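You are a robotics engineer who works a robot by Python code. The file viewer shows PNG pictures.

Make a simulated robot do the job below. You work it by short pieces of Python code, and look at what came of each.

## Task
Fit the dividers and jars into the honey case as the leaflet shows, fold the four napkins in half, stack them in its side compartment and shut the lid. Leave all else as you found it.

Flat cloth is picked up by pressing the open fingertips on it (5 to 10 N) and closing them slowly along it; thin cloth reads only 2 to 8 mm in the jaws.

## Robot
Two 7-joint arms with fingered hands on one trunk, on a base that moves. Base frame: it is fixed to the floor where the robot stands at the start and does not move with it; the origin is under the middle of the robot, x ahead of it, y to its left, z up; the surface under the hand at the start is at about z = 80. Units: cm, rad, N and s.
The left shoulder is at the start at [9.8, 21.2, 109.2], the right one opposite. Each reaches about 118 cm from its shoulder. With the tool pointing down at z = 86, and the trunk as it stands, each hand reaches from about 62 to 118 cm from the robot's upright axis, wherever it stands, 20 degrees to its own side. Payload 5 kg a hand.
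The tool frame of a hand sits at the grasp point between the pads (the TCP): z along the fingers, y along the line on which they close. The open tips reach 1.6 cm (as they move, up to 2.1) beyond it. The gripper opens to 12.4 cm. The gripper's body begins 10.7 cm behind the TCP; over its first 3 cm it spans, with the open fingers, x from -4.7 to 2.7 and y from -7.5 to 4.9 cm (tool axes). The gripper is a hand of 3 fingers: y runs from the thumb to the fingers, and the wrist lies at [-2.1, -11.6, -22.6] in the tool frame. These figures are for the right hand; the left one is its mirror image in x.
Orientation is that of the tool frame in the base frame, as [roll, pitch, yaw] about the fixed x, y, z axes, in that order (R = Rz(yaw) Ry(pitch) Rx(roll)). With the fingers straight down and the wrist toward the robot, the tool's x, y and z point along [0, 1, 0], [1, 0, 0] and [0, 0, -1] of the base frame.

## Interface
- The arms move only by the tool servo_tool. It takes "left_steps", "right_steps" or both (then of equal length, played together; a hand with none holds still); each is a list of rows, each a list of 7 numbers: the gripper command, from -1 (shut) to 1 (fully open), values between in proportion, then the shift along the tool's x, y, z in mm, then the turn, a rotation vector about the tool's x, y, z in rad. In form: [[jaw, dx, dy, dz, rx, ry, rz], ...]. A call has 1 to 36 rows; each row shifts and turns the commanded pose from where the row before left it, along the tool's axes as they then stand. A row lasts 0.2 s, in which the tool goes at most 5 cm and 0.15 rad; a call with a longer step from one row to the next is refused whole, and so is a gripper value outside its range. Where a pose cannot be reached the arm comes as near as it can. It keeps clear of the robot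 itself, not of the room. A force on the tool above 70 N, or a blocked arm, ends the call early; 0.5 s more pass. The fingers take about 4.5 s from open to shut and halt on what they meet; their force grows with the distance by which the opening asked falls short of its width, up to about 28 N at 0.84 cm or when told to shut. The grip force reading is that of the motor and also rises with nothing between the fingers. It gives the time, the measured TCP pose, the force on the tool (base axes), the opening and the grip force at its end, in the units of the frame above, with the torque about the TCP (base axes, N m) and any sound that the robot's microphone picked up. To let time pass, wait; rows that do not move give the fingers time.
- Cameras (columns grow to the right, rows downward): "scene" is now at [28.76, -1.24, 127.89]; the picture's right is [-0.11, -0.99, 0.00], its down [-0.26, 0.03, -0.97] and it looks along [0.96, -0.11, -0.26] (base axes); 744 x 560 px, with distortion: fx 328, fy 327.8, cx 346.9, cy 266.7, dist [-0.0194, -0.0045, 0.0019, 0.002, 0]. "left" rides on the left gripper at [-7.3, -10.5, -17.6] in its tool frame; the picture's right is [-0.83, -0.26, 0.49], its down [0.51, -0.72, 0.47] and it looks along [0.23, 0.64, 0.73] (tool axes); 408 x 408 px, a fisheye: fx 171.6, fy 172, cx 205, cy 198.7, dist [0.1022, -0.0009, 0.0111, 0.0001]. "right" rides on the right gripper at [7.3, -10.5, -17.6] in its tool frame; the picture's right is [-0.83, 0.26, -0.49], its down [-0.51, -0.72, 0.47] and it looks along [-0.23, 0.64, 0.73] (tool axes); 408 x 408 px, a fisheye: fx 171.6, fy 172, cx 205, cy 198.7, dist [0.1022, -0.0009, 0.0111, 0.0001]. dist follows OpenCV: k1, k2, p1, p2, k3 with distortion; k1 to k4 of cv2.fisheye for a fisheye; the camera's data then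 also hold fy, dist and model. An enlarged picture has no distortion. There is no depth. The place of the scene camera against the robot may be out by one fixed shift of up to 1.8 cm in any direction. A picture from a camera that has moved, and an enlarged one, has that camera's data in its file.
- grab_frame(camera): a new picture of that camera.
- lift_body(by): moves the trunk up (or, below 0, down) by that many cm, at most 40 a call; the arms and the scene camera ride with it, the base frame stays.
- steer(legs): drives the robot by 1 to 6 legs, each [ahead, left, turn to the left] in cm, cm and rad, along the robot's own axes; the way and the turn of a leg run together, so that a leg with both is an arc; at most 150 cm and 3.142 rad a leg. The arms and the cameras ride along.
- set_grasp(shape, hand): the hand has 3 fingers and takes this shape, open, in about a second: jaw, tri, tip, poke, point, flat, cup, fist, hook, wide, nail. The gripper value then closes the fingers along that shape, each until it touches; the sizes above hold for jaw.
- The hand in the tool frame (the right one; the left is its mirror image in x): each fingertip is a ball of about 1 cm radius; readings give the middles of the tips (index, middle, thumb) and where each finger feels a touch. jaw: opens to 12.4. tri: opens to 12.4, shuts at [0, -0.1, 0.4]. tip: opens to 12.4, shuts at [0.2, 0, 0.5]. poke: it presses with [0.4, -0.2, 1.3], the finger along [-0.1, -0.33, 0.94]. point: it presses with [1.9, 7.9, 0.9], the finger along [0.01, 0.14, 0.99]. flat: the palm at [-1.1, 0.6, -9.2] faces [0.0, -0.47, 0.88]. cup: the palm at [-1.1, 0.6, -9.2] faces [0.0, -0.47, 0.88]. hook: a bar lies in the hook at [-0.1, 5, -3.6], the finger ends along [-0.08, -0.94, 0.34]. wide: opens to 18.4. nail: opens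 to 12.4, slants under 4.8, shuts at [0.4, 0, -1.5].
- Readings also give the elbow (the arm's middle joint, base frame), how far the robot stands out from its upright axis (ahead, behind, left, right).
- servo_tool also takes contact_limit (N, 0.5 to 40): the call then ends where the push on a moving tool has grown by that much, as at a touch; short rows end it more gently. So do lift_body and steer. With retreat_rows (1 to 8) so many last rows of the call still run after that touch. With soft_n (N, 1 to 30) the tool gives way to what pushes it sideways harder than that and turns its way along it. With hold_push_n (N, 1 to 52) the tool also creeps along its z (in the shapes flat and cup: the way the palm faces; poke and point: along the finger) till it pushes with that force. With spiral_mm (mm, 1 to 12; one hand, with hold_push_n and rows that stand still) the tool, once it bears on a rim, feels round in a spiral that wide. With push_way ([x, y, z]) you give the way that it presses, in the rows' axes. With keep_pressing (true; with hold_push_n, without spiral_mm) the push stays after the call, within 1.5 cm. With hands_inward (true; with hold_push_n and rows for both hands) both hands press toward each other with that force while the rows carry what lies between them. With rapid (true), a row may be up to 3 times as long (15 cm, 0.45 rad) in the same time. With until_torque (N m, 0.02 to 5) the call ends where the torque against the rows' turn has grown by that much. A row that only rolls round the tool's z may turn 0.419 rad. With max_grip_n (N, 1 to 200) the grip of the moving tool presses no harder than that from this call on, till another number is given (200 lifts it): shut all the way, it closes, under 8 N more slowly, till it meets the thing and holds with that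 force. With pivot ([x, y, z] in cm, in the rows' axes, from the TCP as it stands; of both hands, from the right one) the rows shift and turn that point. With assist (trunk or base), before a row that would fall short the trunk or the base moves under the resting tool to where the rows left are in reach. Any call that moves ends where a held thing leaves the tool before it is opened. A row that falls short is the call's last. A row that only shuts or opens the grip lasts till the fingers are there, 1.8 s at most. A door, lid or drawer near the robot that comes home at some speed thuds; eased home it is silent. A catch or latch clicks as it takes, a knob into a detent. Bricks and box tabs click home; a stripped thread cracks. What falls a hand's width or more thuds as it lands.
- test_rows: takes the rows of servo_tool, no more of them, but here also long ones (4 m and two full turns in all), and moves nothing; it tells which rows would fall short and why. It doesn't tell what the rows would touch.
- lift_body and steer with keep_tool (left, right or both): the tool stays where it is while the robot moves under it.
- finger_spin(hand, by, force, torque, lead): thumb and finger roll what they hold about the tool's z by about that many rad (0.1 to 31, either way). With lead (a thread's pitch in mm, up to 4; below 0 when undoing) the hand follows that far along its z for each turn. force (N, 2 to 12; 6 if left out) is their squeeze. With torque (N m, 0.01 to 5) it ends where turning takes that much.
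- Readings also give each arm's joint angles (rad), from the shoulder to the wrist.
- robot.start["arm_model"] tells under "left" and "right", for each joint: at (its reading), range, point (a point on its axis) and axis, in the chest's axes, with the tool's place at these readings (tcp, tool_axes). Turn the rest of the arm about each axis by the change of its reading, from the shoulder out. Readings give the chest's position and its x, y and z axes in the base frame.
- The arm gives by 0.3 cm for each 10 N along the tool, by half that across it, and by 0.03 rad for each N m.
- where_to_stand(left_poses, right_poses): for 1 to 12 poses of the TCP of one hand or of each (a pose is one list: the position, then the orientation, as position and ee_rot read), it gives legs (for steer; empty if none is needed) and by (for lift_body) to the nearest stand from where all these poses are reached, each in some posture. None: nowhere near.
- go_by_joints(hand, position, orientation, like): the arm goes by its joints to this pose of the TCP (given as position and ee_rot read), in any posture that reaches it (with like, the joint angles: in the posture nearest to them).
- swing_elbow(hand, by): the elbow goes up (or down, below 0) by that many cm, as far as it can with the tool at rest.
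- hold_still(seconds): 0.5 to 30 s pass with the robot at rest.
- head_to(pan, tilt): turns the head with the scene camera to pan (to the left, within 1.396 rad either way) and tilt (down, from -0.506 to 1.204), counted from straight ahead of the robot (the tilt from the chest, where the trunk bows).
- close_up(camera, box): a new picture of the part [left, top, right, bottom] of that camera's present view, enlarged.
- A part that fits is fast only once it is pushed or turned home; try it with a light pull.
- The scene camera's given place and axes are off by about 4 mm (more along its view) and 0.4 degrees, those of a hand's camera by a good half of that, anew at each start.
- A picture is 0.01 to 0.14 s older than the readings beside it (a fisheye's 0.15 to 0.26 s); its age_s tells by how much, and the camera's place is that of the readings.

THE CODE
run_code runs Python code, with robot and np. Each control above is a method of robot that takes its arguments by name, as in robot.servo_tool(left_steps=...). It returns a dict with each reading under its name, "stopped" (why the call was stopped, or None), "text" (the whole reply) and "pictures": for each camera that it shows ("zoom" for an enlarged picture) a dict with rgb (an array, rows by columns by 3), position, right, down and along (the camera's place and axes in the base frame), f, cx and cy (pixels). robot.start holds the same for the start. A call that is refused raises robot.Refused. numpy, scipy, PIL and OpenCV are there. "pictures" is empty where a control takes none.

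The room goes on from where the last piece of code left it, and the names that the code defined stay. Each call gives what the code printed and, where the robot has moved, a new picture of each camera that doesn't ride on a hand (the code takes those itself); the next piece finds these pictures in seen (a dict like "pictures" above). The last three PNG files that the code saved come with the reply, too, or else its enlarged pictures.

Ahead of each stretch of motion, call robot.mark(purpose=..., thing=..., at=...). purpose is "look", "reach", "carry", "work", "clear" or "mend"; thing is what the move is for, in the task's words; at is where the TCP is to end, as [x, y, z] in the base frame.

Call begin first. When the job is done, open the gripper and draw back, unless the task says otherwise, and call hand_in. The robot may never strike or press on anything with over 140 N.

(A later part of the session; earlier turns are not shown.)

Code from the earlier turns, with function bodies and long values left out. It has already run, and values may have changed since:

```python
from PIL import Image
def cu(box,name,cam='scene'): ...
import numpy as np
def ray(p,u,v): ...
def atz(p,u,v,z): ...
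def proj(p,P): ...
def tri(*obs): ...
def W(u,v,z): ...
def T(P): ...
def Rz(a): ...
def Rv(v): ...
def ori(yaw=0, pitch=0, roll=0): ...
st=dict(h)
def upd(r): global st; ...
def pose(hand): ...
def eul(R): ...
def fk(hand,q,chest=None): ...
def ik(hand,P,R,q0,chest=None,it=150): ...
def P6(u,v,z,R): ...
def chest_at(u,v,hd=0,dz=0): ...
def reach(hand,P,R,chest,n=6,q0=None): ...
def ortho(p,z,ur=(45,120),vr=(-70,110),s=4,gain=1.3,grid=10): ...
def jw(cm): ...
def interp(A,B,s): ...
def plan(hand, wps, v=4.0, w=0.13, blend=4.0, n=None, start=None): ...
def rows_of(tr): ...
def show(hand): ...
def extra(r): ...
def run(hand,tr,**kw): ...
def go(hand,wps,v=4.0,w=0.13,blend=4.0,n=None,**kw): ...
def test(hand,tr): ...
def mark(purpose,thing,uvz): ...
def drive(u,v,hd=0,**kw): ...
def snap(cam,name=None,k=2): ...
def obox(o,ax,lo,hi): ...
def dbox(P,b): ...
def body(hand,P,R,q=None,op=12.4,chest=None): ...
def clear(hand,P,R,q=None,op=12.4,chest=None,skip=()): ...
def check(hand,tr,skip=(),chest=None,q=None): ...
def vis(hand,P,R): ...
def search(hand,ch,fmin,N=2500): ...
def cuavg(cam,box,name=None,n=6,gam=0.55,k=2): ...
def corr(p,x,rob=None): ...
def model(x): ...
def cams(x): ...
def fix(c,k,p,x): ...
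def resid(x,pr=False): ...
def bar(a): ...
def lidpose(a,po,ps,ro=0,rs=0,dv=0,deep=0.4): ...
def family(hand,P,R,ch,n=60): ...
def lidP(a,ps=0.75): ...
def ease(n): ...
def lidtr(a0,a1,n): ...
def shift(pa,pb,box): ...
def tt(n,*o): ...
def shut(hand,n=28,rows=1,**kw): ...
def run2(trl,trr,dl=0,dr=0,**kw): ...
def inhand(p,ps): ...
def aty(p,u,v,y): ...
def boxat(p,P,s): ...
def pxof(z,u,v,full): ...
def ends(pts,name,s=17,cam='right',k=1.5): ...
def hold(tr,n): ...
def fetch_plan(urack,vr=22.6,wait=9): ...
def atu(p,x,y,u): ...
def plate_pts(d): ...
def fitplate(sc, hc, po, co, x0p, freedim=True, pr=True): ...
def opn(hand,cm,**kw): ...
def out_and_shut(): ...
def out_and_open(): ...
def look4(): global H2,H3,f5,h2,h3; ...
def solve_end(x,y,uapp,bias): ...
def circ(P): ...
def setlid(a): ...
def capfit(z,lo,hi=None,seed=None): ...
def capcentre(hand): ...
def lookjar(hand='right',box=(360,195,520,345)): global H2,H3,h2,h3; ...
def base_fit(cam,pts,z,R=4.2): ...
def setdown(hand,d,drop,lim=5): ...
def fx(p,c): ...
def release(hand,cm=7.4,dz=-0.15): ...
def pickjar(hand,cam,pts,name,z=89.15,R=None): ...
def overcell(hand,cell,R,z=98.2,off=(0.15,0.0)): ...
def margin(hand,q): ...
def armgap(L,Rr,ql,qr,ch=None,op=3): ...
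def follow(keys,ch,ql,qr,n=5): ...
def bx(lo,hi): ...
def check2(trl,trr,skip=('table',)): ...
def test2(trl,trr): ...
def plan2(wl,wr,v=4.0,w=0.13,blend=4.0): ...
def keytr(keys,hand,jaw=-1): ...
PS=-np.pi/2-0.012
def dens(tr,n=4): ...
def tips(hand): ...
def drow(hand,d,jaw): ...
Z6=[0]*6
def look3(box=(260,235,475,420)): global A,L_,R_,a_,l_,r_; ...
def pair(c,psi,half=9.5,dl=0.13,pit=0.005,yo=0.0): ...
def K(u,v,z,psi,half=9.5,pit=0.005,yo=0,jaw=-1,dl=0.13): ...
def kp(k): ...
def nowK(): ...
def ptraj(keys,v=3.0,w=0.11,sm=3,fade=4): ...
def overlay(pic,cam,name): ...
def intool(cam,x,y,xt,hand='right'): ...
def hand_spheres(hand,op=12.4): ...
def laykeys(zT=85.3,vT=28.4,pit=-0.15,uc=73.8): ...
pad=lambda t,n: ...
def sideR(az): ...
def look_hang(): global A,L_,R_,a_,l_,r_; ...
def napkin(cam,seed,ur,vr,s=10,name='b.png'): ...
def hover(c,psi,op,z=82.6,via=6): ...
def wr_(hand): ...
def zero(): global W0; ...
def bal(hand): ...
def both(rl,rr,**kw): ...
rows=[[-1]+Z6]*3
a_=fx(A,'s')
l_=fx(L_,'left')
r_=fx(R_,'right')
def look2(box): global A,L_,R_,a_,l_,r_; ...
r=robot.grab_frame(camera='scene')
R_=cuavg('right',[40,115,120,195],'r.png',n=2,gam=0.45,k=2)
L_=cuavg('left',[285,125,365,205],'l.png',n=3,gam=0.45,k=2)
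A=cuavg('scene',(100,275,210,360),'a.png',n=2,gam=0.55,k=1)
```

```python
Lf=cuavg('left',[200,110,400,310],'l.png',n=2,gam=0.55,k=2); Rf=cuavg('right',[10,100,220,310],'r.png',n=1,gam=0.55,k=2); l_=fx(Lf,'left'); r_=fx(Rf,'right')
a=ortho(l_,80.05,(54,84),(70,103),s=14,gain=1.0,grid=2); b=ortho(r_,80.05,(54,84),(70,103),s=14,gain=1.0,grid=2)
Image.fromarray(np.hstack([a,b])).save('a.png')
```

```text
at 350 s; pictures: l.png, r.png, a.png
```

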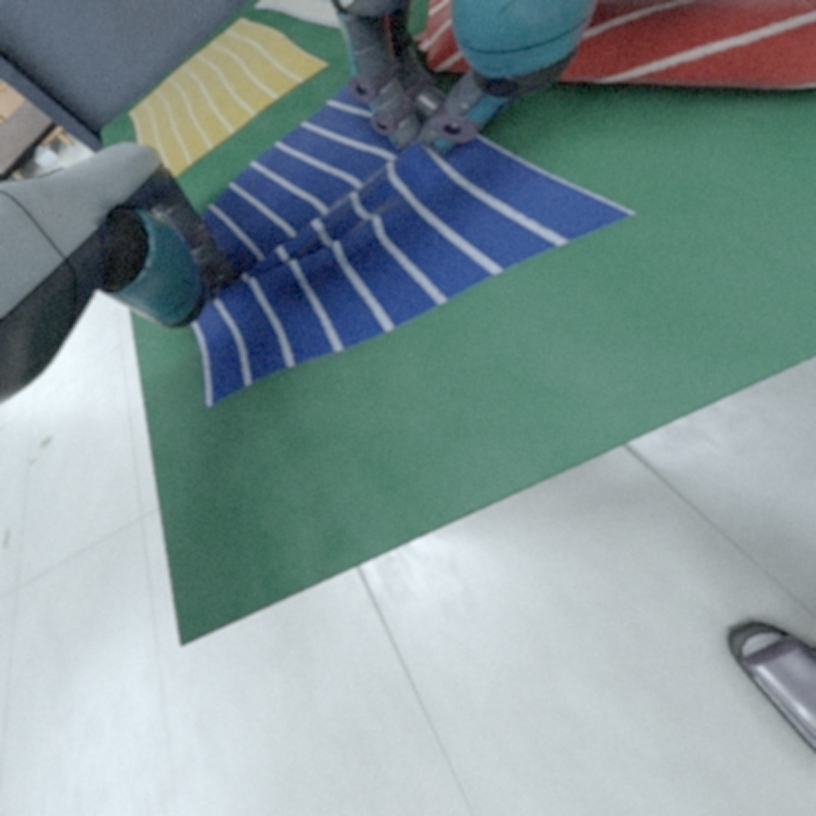

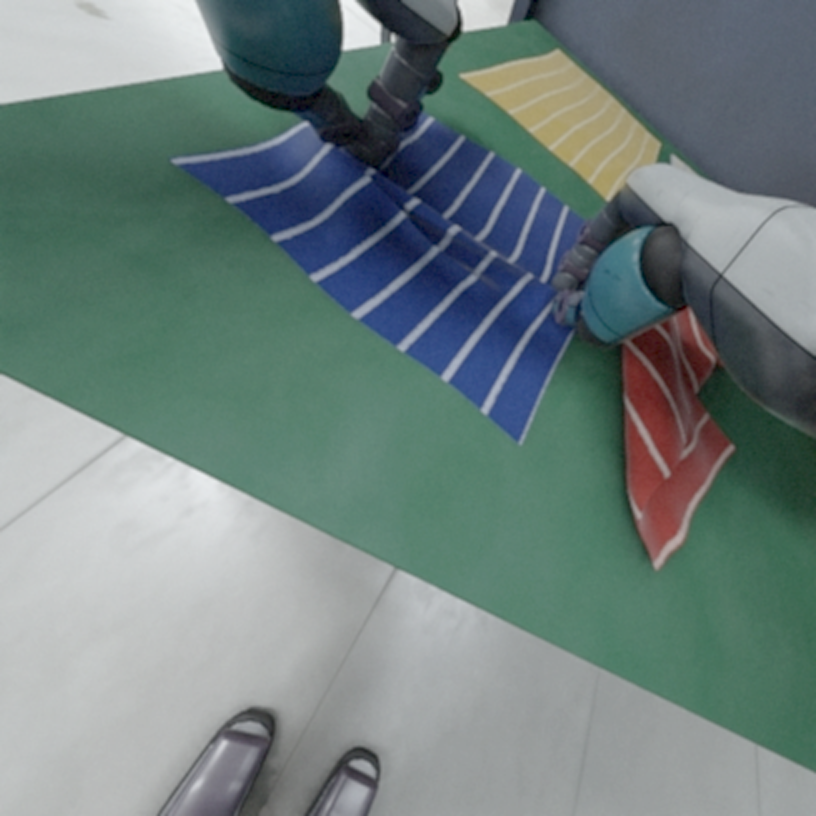

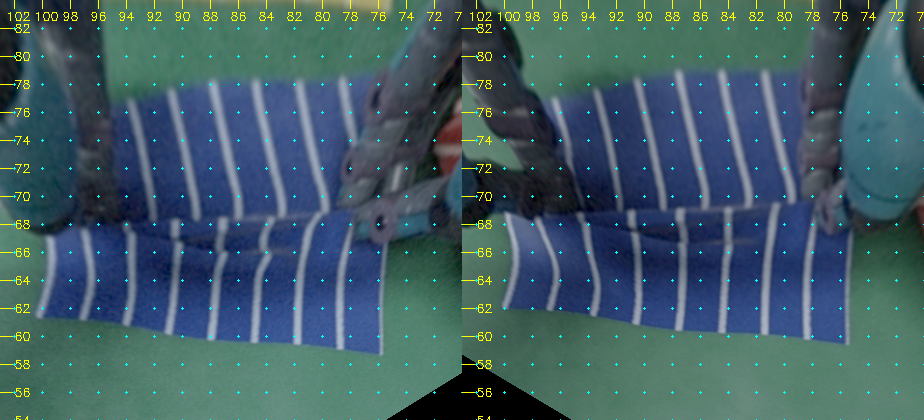

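```python
RB=np.array([0,0,0.6]); HF=9.0
def carrykeys(k0,zc=98.0,zend=94.5,vend=45,uc=73.6):
    ks=[K(k0[0],k0[1],zc,k0[3],HF)]
    for s in(0.33,0.66,1):
        ps=k0[3]+(PS-k0[3])*s
        ks.append(K(k0[0]+(uc-k0[0])*s,max(k0[1]+(vend+4-k0[1])*s,vend+2+11.2*np.cos(ps)),zc,ps,HF,0.005,0.08*s))
    return ks+[K(uc,vend,zend,PS,HF,0.005,0.08)]
tl,tr_=ptraj(carrykeys(nowK(),zc=97,zend=94),v=3.0); check2(tl,tr_); test2(tl,tr_)
mark('carry','blue napkin',(73.6,29,84))
run2(tl,tr_,max_grip_n=16)
print(st['left_fingertips'],st['right_fingertips'])
look2((380,190,620,400))
```

```text
24 rows; ik err 0.03 {} q [ 2.28  0.35 -1.54  1.42  2.01 -1.1  -0.64]
24 rows; ik err 0.03 {} q [ 2.75  0.58 -1.99  2.18 -1.43  1.87 -0.31]
arm gap 1.7
every row is in reach
left fingertips at the last pose, as now bent (base frame): [[93.2, 12.7, 93.6], [94.0, 9.2, 93.5], [94.2, 11.0, 94.1]]
right fingertips at the last pose, as now bent (base frame): [[77.3, 17.0, 94.0], [74.9, 17.5, 94.3], [76.9, 18.8, 94.4]]
  > left joints allow a turn about the tool's z of: [2.269, -0.873]
  > right joints allow a turn about the tool's z of: [3.665, -2.269]
left t 356.5 uvz [82.9  45.05 93.67] y [-0.06 -1.    0.01] z [-0.   -0.01 -1.  ] F [ 0.18 -0.47 -0.5 ] Tq [ 0.04  0.08 -0.01] open 0.27 grip 16.2 elbow [ 61.29  93.46 112.59] q [ 2.27  0.35 -1.53  1.42  2.   -1.1  -0.64] stop None
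right t 356.5 uvz [64.8  45.08 94.51] y [ 0.2  -0.98  0.01] z [-0.01 -0.02 -1.  ] F [ 0.07 -0.19 -0.1 ] Tq [0.04 0.01 0.04] open 0.37 grip 15.9 elbow [ 52.6   14.3  128.59] q [ 2.72  0.58 -1.95  2.17 -1.44  1.91 -0.32] stop None
[[-0.81, -0.69, 0.07], [1.5, 2.11, 0.27], [0.87, 0.5, -0.29]] [[0.89, 1.07, 0.53], [-1.56, 1.06, 0.3], [-0.02, -0.6, 0.17]]
at 357 s; pictures: scene, a.png, l.png, r.png
```

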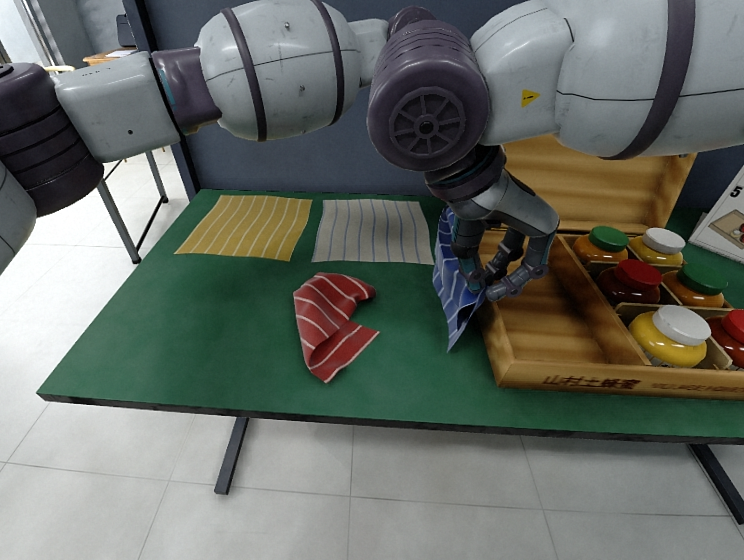

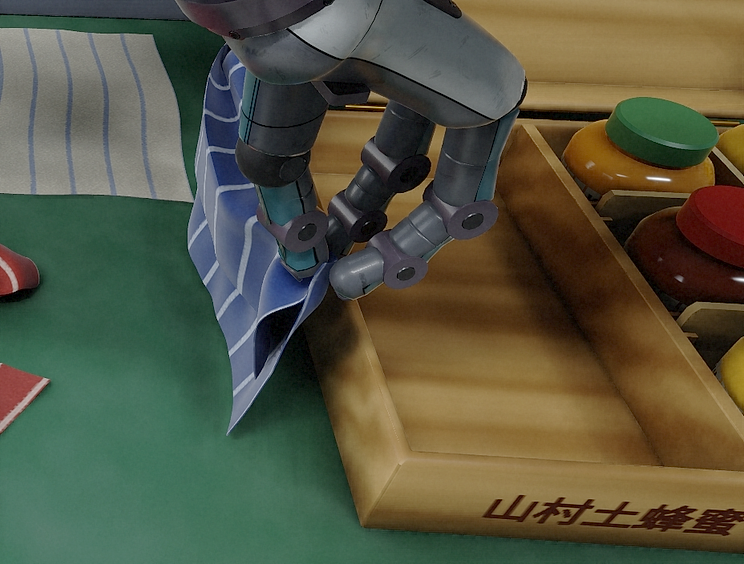

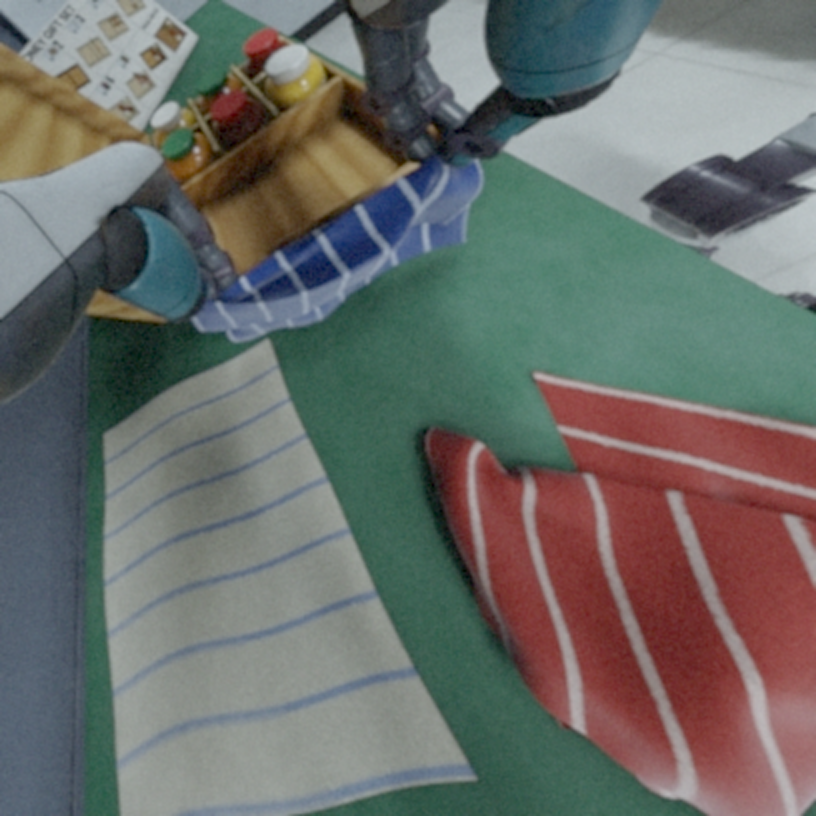

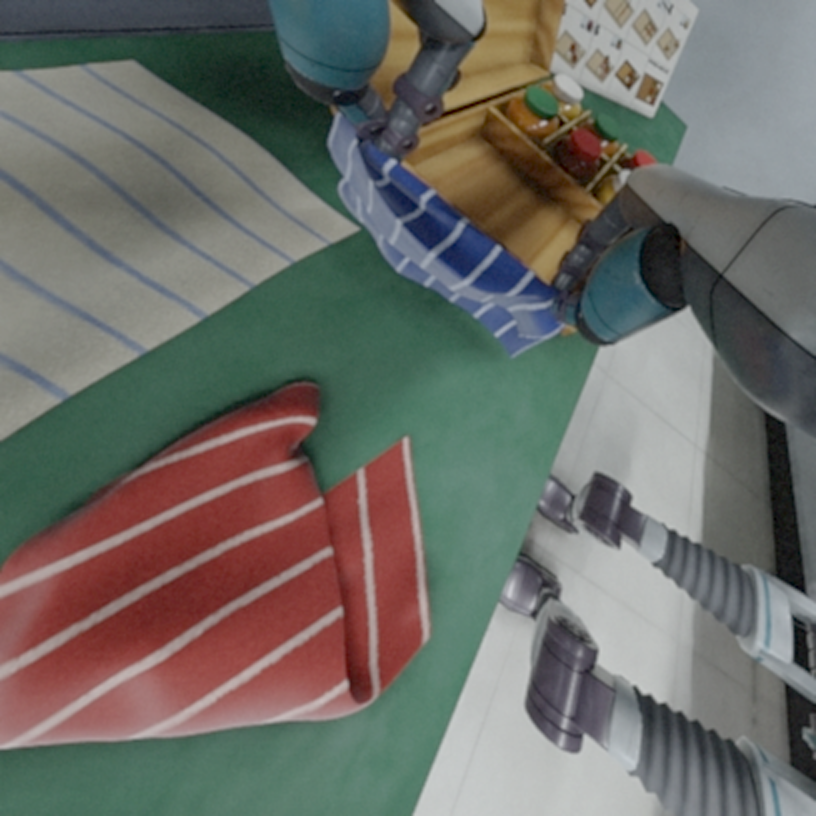

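```python
def laykeys(zT=84.0,vT=29.5,pit=0.0,uc=73.6,dps=0.0,z0=93.8):
    return [K(uc,38.5,z0,PS+dps*0.5,HF,0.0,0.08),K(uc,35.5,zT+5,PS+dps,HF,pit*0.4,0.08-dps),K(uc,33,zT+0.6,PS+dps,HF,pit*0.8,0.08-dps),K(uc,vT,zT,PS+dps,HF,pit,0.08-dps)]
tl,tr_=ptraj(laykeys(dps=0.06),v=1.7); check2(tl,tr_)
run2(tl,tr_)
print(st['left_fingertips'],st['right_fingertips'])
look2((440,200,700,400))
```

```text
14 rows; ik err 0.03 {'lid': 2.5, 'wL': 2.3, 'wR': 3.1, 'part': 2.0, 'pML': 5.8, 'pRL': 2.6} q [ 2.18  0.06 -1.6   1.19  1.92 -0.98 -0.62]
14 rows; ik err 0.03 {'wL': 3.3, 'wF': 3.0, 'part': 1.7, 'pFL': 1.6, 'pML': 4.9} q [ 2.66  0.94 -2.15  2.29 -1.8   1.82 -0.49]
arm gap 1.7
  > left joints allow a turn about the tool's z of: [1.047, -0.873]
  > right joints allow a turn about the tool's z of: [4.014, -1.92]
left t 360.6 uvz [82.51 30.02 83.93] y [-0.06 -1.   -0.  ] z [ 0.  0. -1.] F [ 0.03 -0.63 -0.1 ] Tq [0.09 0.05 0.  ] open 0.27 grip 16.4 elbow [ 63.3   79.84 107.9 ] q [ 2.17  0.07 -1.59  1.2   1.91 -0.98 -0.61] stop None
right t 360.6 uvz [64.58 29.13 84.51] y [ 0.19 -0.98 -0.01] z [ 0.    0.01 -1.  ] F [-0.04  0.09  0.2 ] Tq [0.02 0.01 0.02] open 0.37 grip 16.3 elbow [ 44.1    0.97 120.89] q [ 2.66  0.94 -2.15  2.29 -1.8   1.81 -0.48] stop None
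[[-0.81, -0.69, 0.07], [1.5, 2.11, 0.27], [0.87, 0.5, -0.29]] [[0.89, 1.07, 0.53], [-1.56, 1.06, 0.3], [-0.02, -0.6, 0.17]]
at 361 s; pictures: scene, a.png, l.png, r.png
```

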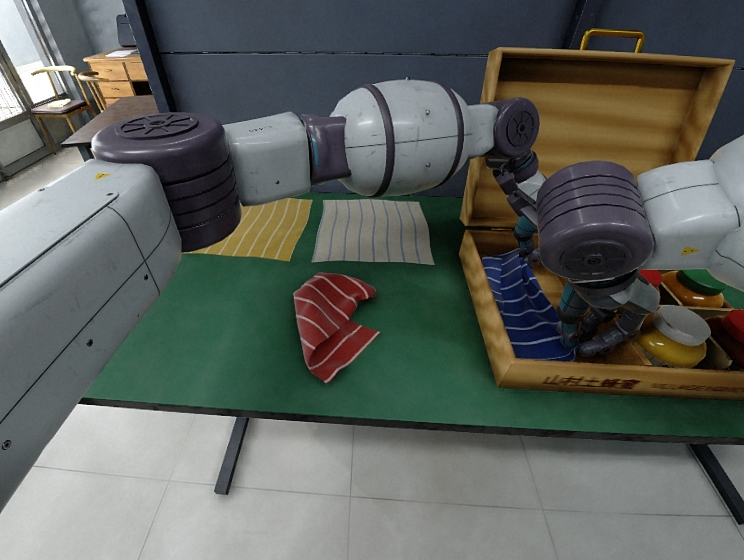

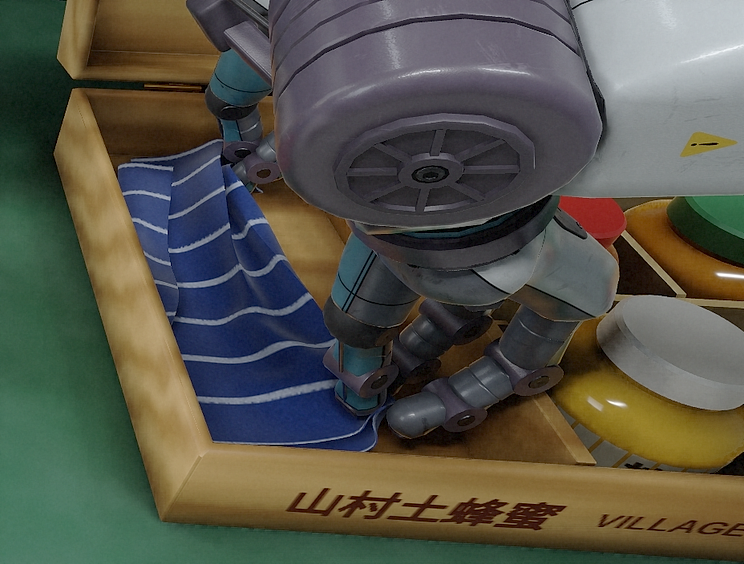

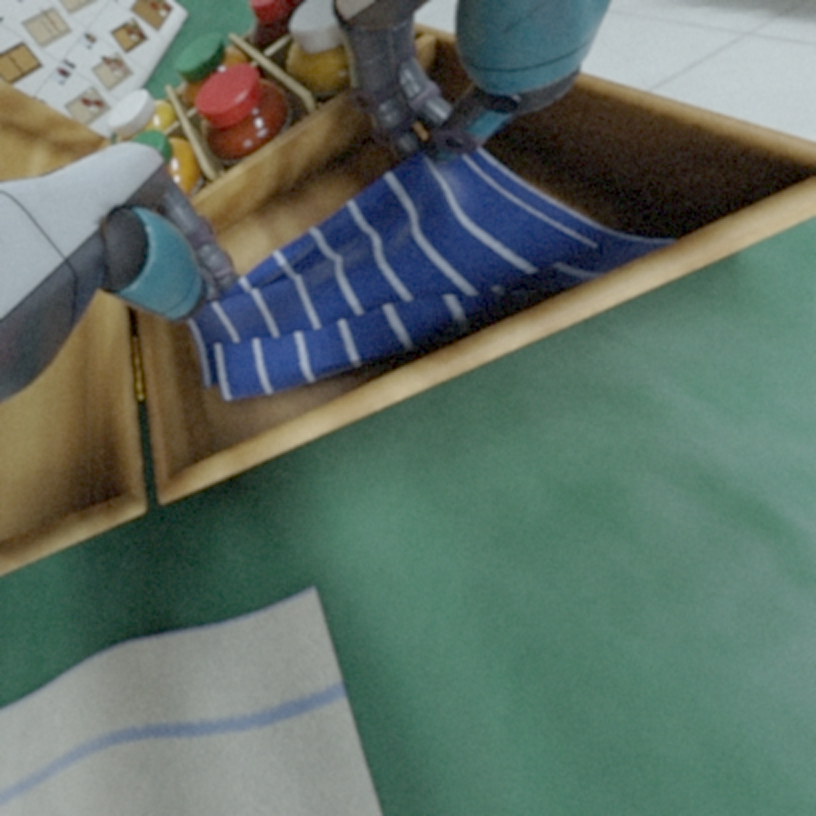

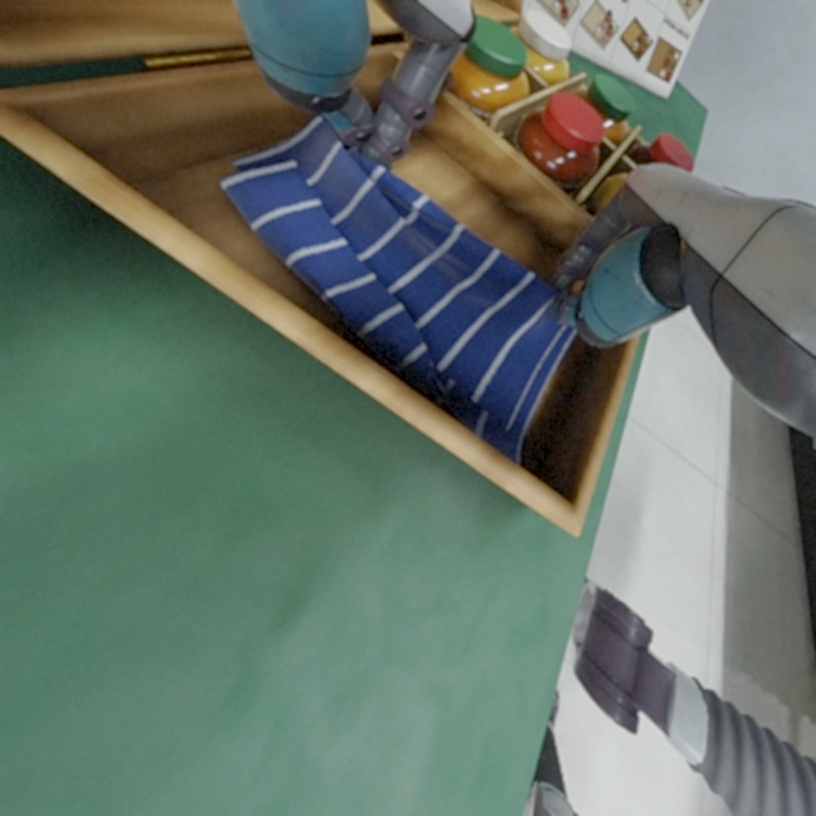

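```python
L_=cuavg('left',[215,185,375,300],'l.png',n=4,gam=0.45,k=2); R_=cuavg('right',[65,120,205,280],'r.png',n=2,gam=0.45,k=2); l_=fx(L_,'left'); r_=fx(R_,'right')
A=cuavg('scene',(470,240,590,370),'a.png',n=2,gam=0.55,k=2); a_=fx(A,'s')
```

```text
at 361 s; pictures: l.png, r.png, a.png
```

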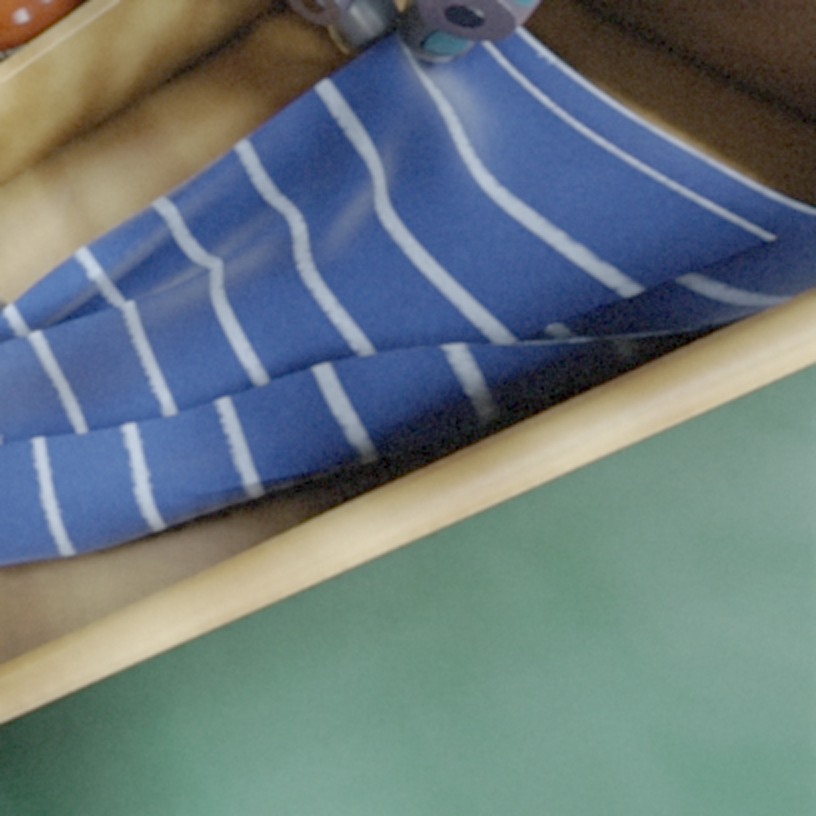

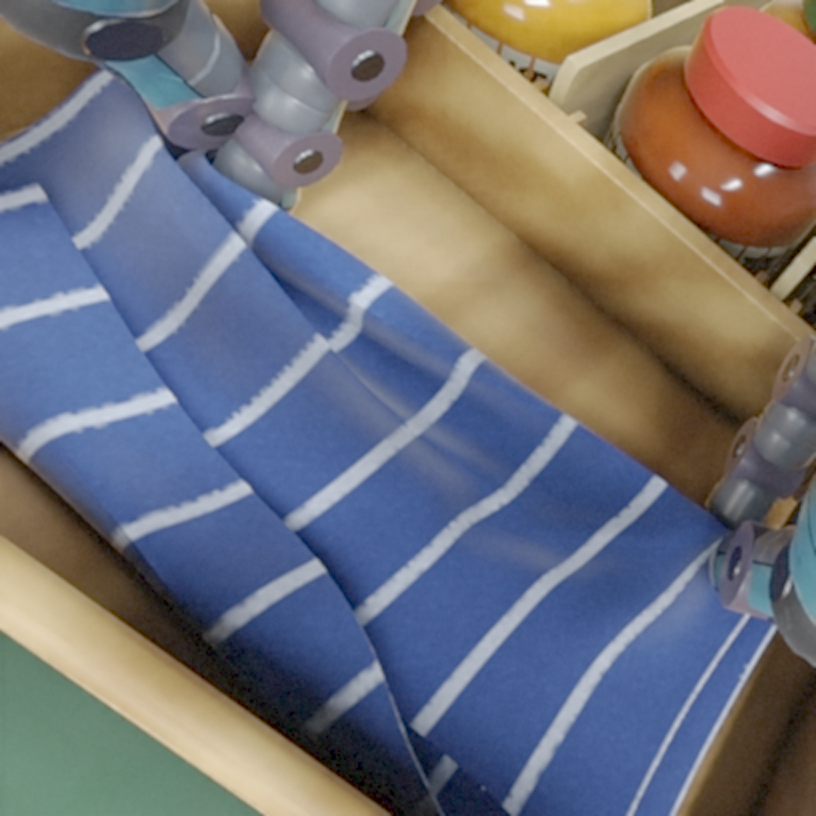

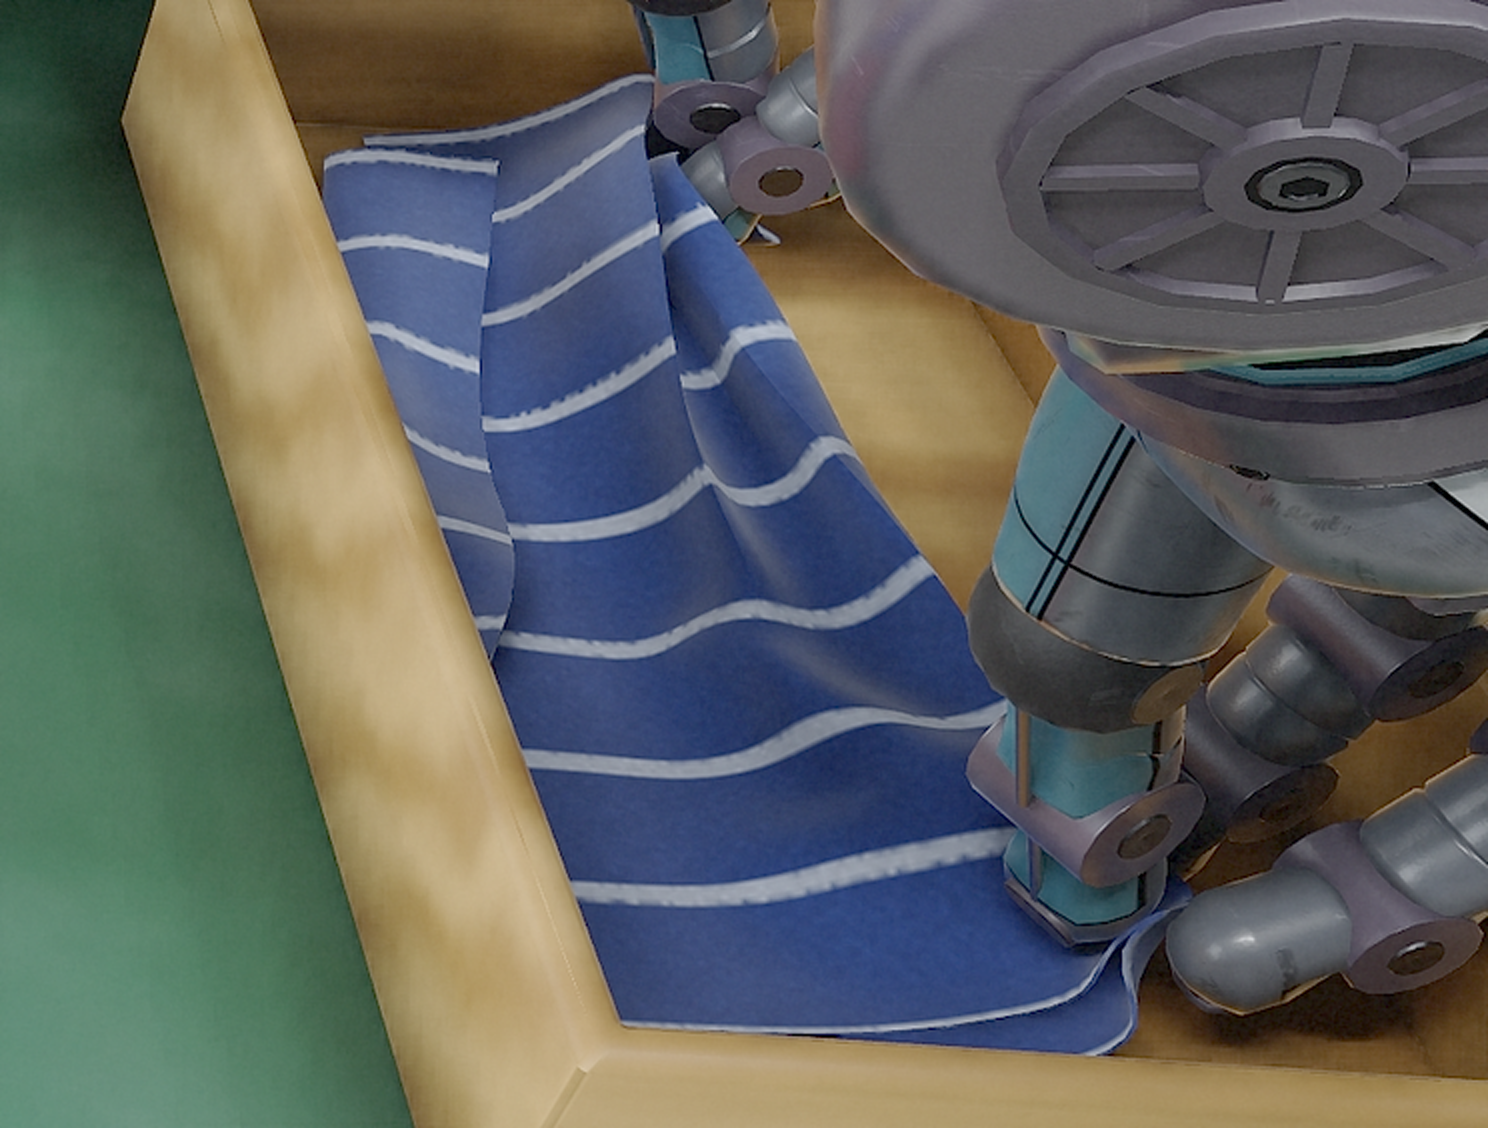

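```python
mark('mend','blue napkin',(73.6,29,84))
LB=np.array([0,-0.5,-1.5])
ks=[K(73.6,30.5,92,PS,HF,0.1,0.08),K(73.6,32.5,97,PS,HF,0.2,0.08),K(73.6,35.5,96.5,PS,HF,0.25,0.08)]
tl,tr_=ptraj(ks,v=2.0,fade=6); check2(tl,tr_); test2(tl,tr_)
run2(tl,tr_)
look2((440,200,700,400))
```

```text
10 rows; ik err 0.04 {'lid': 2.7, 'wL': 5.1, 'wR': 3.2, 'part': 2.0, 'pML': 5.8, 'pRL': 2.7} q [ 2.17  0.25 -1.42  1.37  2.02 -0.94 -0.67]
10 rows; ik err 0.03 {'wF': 3.0, 'part': 1.6, 'pFL': 1.6, 'pML': 5.0} q [ 2.86  0.63 -2.14  2.22 -1.51  2.01 -0.42]
arm gap 1.6
every row is in reach
left fingertips at the last pose, as now bent (base frame): [[89.2, 3.2, 94.8], [90.1, -0.3, 95.3], [90.2, 1.5, 95.5]]
right fingertips at the last pose, as now bent (base frame): [[73.7, 8.2, 96.9], [71.3, 8.8, 97.2], [73.3, 10.1, 96.8]]
  > left joints allow a turn about the tool's z of: [1.571, -0.873]
  > right joints allow a turn about the tool's z of: [3.84, -2.269]
left t 363.1 uvz [82.65 34.81 95.06] y [-0.06 -0.97  0.25] z [-0.01 -0.25 -0.97] F [-0.23 -1.06  0.3 ] Tq [ 0.18 -0.   -0.01] open 0.27 grip 15.7 elbow [ 62.58  88.79 108.6 ] q [ 2.17  0.25 -1.43  1.36  2.03 -0.94 -0.68] stop None
right t 363.1 uvz [64.57 35.64 97.15] y [ 0.2  -0.95  0.24] z [-0.   -0.25 -0.97] F [-0.06 -0.67  0.  ] Tq [ 0.11 -0.    0.04] open 0.37 grip 16.0 elbow [ 48.72  12.15 132.5 ] q [ 2.86  0.63 -2.14  2.22 -1.51  2.01 -0.43] stop None
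at 364 s; pictures: scene, a.png, l.png, r.png
```

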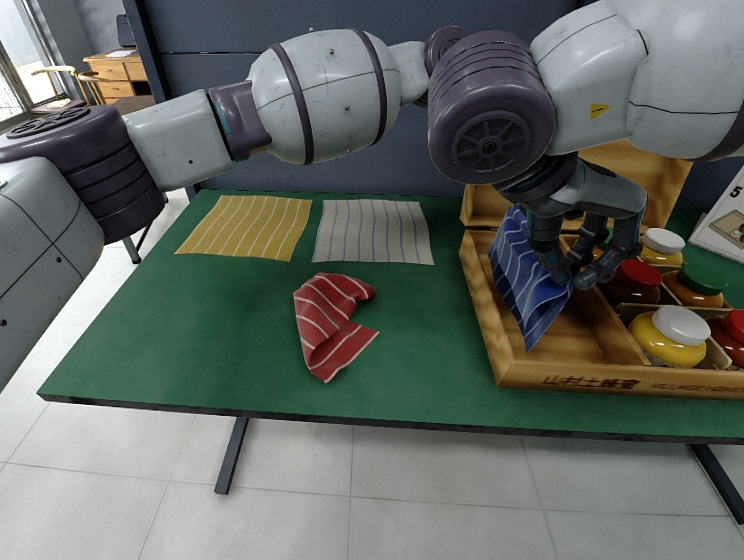

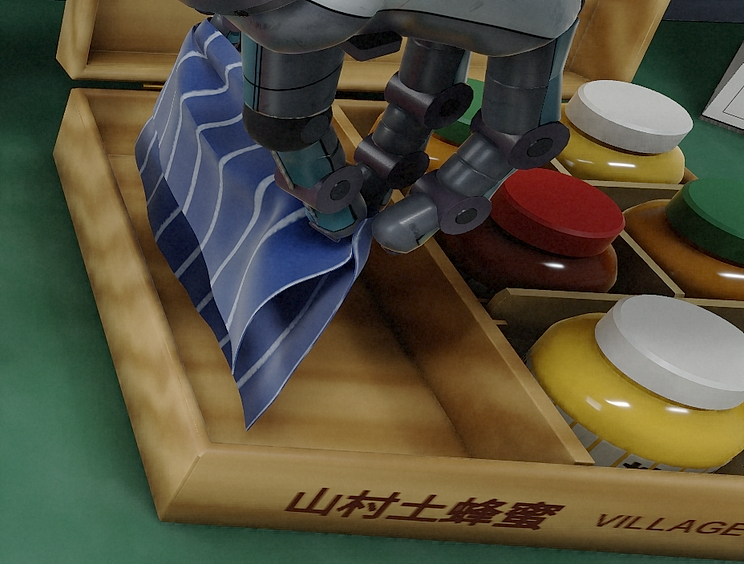

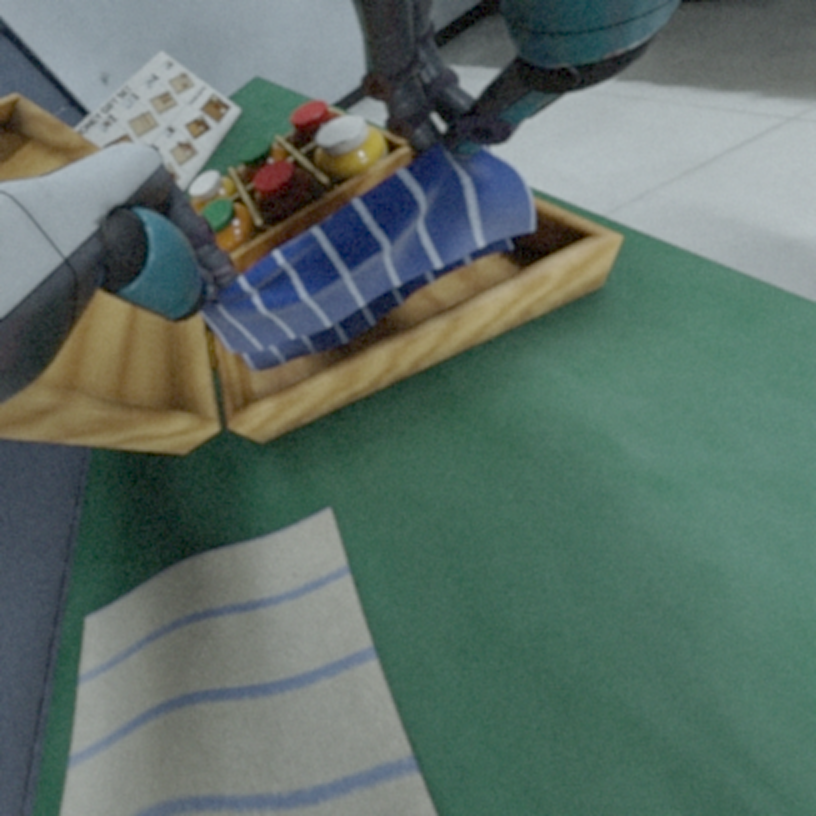

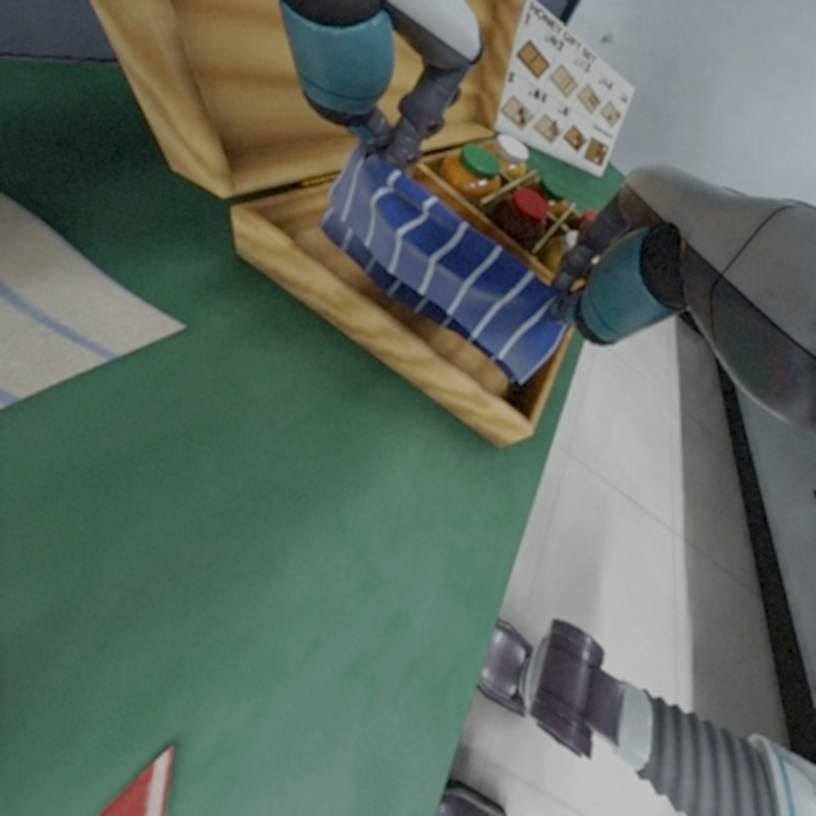

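```python
tt('near A',(a_,236,382),(l_,534,232),(r_,521,382)); tt('near B',(a_,247,430),(r_,520,378)); tt('B s8',(a_,240,386),(l_,511,248)); tt('A s8',(a_,228,325),(l_,479,247),(r_,497,357))
tt('far B',(l_,255,370),(r_,322,228)); tt('far A',(l_,243,354),(r_,332,207))
tt('B s4',(a_,158,236),(l_,345,342),(r_,366,270)); tt('B s5',(a_,176,275),(l_,372,320),(r_,390,293)); tt('A s5',(a_,199,246),(l_,363,306),(r_,421,293))
```

```text
near A [61.96 38.06 87.04] [0.5, 0.82, 0.32]
near B [61.37 36.   84.18] [0.14, 0.14]
B s8 [62.9  37.41 85.39] [0.92, 0.92]
A s8 [65.22 37.55 87.46] [0.55, 0.67, 0.14]
far B [87.43 34.64 80.96] [0.46, 0.46]
far A [86.66 34.65 84.94] [0.51, 0.51]
B s4 [78.5  36.25 82.36] [1.09, 1.5, 1.86]
B s5 [75.39 35.83 81.81] [1.05, 1.31, 1.83]
A s5 [74.45 35.38 84.36] [0.73, 0.91, 0.3]
at 364 s; pictures: none, as the robot has not moved
```

```python
LB=np.array([0,1.0,-1.0])
tl,tr_=ptraj([K(73.5,35.7,94.5,PS,HF,0.27,0.08),K(73.5,35.7,91.0,PS,HF,0.3,0.08)],v=1.2,fade=3); check2(tl,tr_)
run2(tl,tr_)
look2((440,200,700,400))
```

```text
7 rows; ik err 0.01 {'lid': 5.0, 'wL': 2.8, 'wR': 4.7} q [ 2.09  0.31 -1.43  1.41  2.02 -0.87 -0.74]
7 rows; ik err 0.02 {'wL': 4.6, 'wF': 5.7} q [ 2.77  0.58 -2.19  2.23 -1.57  1.99 -0.34]
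arm gap 1.8
  > left joints allow a turn about the tool's z of: [2.269, -0.524]
  > right joints allow a turn about the tool's z of: [3.665, -2.269]
left t 365.8 uvz [82.48 36.62 89.99] y [-0.06 -0.96  0.29] z [-0.   -0.29 -0.96] F [-0.1  -0.58  0.1 ] Tq [0.09 0.02 0.01] open 0.27 grip 15.7 elbow [ 61.81  91.3  104.71] q [ 2.09  0.3  -1.43  1.41  2.01 -0.88 -0.74] stop None
right t 365.8 uvz [64.56 35.73 91.59] y [ 0.2  -0.94  0.29] z [ 0.   -0.29 -0.96] F [-0.24 -0.2   0.  ] Tq [ 0.04 -0.02  0.05] open 0.37 grip 16.0 elbow [ 51.73  14.39 130.3 ] q [ 2.78  0.58 -2.2   2.23 -1.57  1.98 -0.34] stop None
at 366 s; pictures: scene, a.png, l.png, r.png
```

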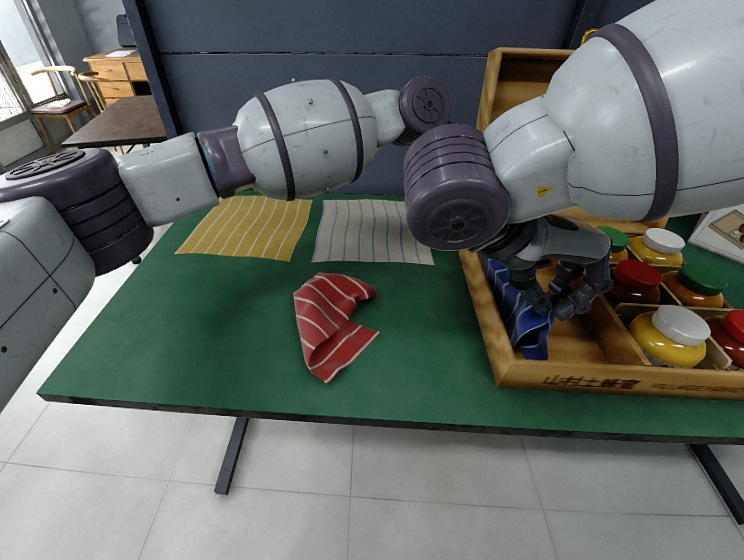

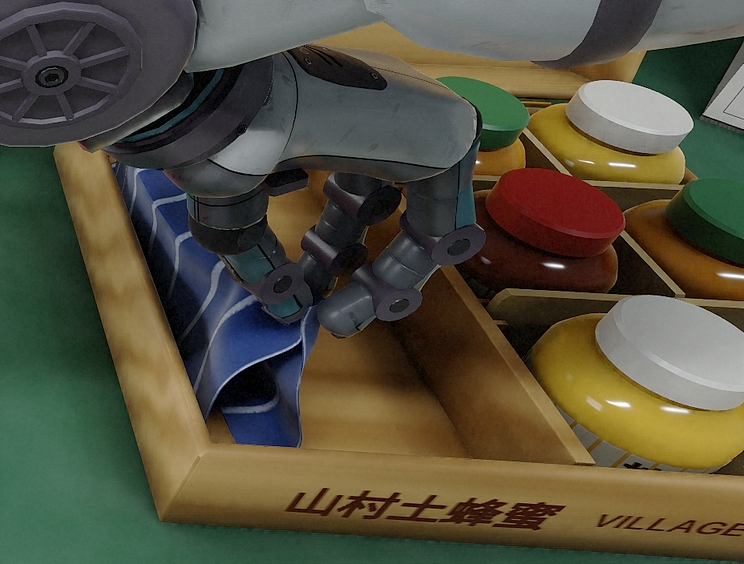

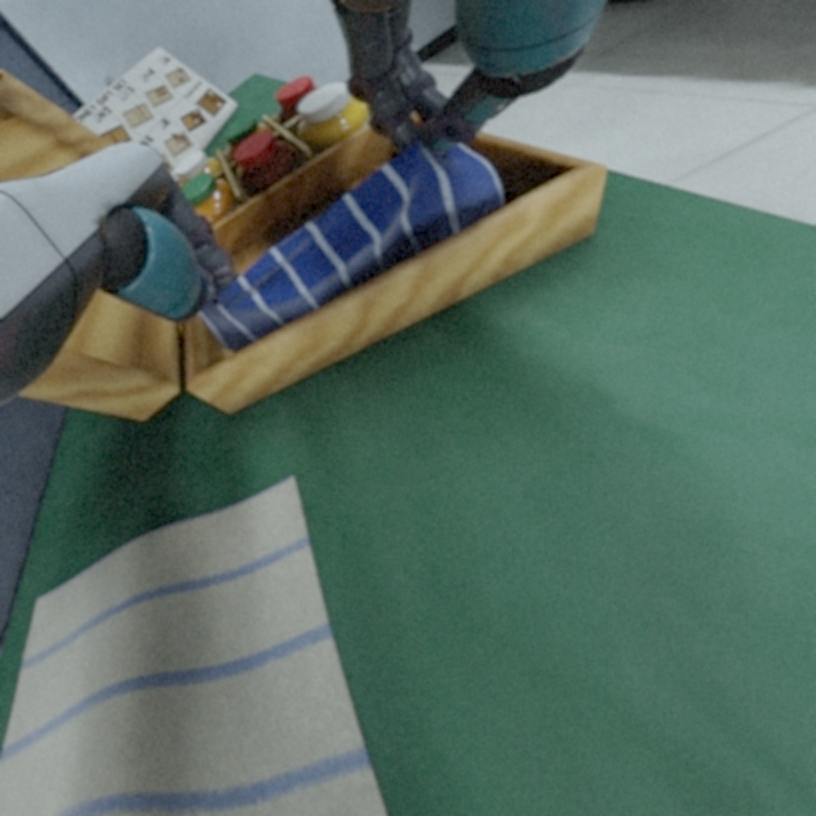

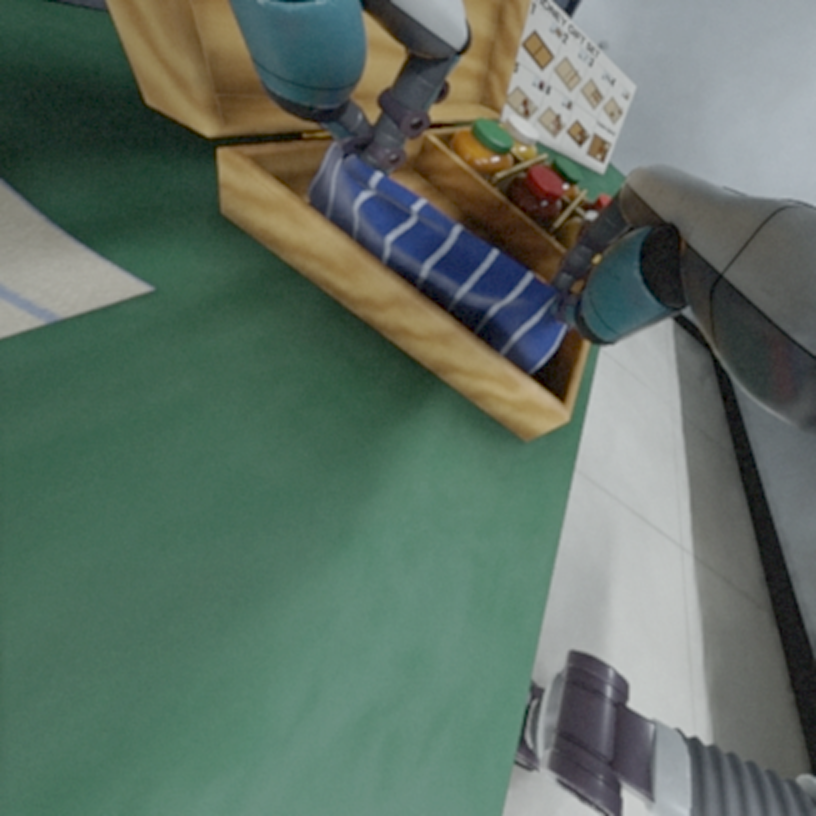

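```python
LB=np.array([0,1.0,-0.3])
tl,tr_=ptraj([K(73.5,32.8,89.0,PS,HF,0.25,0.08),K(73.5,30.4,86.3,PS,HF,0.18,0.08),K(73.5,29.2,84.0,PS,HF,0.12,0.08)],v=1.2,fade=6); check2(tl,tr_)
run2(tl,tr_)
look2((440,200,700,400))
```

```text
10 rows; ik err 0.03 {'lid': 2.8, 'wL': 2.8, 'wR': 3.2, 'part': 2.7, 'pRL': 3.3} q [ 2.12  0.12 -1.55  1.25  1.93 -0.91 -0.66]
10 rows; ik err 0.03 {'wL': 4.6, 'wF': 2.9, 'part': 2.6, 'pFL': 2.5, 'pML': 5.6} q [ 2.73  0.81 -2.29  2.28 -1.77  1.82 -0.42]
arm gap 1.7
  > left joints allow a turn about the tool's z of: [1.222, -1.571]
  > right joints allow a turn about the tool's z of: [3.84, -2.094]
left t 368.5 uvz [82.48 30.08 83.69] y [-0.07 -0.99  0.12] z [-0.   -0.12 -0.99] F [-0.1  -0.58 -0.2 ] Tq [ 0.05  0.04 -0.01] open 0.27 grip 16.1 elbow [ 63.17  82.38 105.59] q [ 2.12  0.12 -1.55  1.25  1.94 -0.91 -0.67] stop None
right t 368.5 uvz [64.33 29.31 84.61] y [ 0.2  -0.97  0.12] z [-0.   -0.12 -0.99] F [ 0.07 -0.19  0.2 ] Tq [ 0.06 -0.01  0.04] open 0.37 grip 15.8 elbow [ 47.01   5.02 124.6 ] q [ 2.72  0.81 -2.27  2.29 -1.77  1.83 -0.42] stop None
at 368 s; pictures: scene, a.png, l.png, r.png
```

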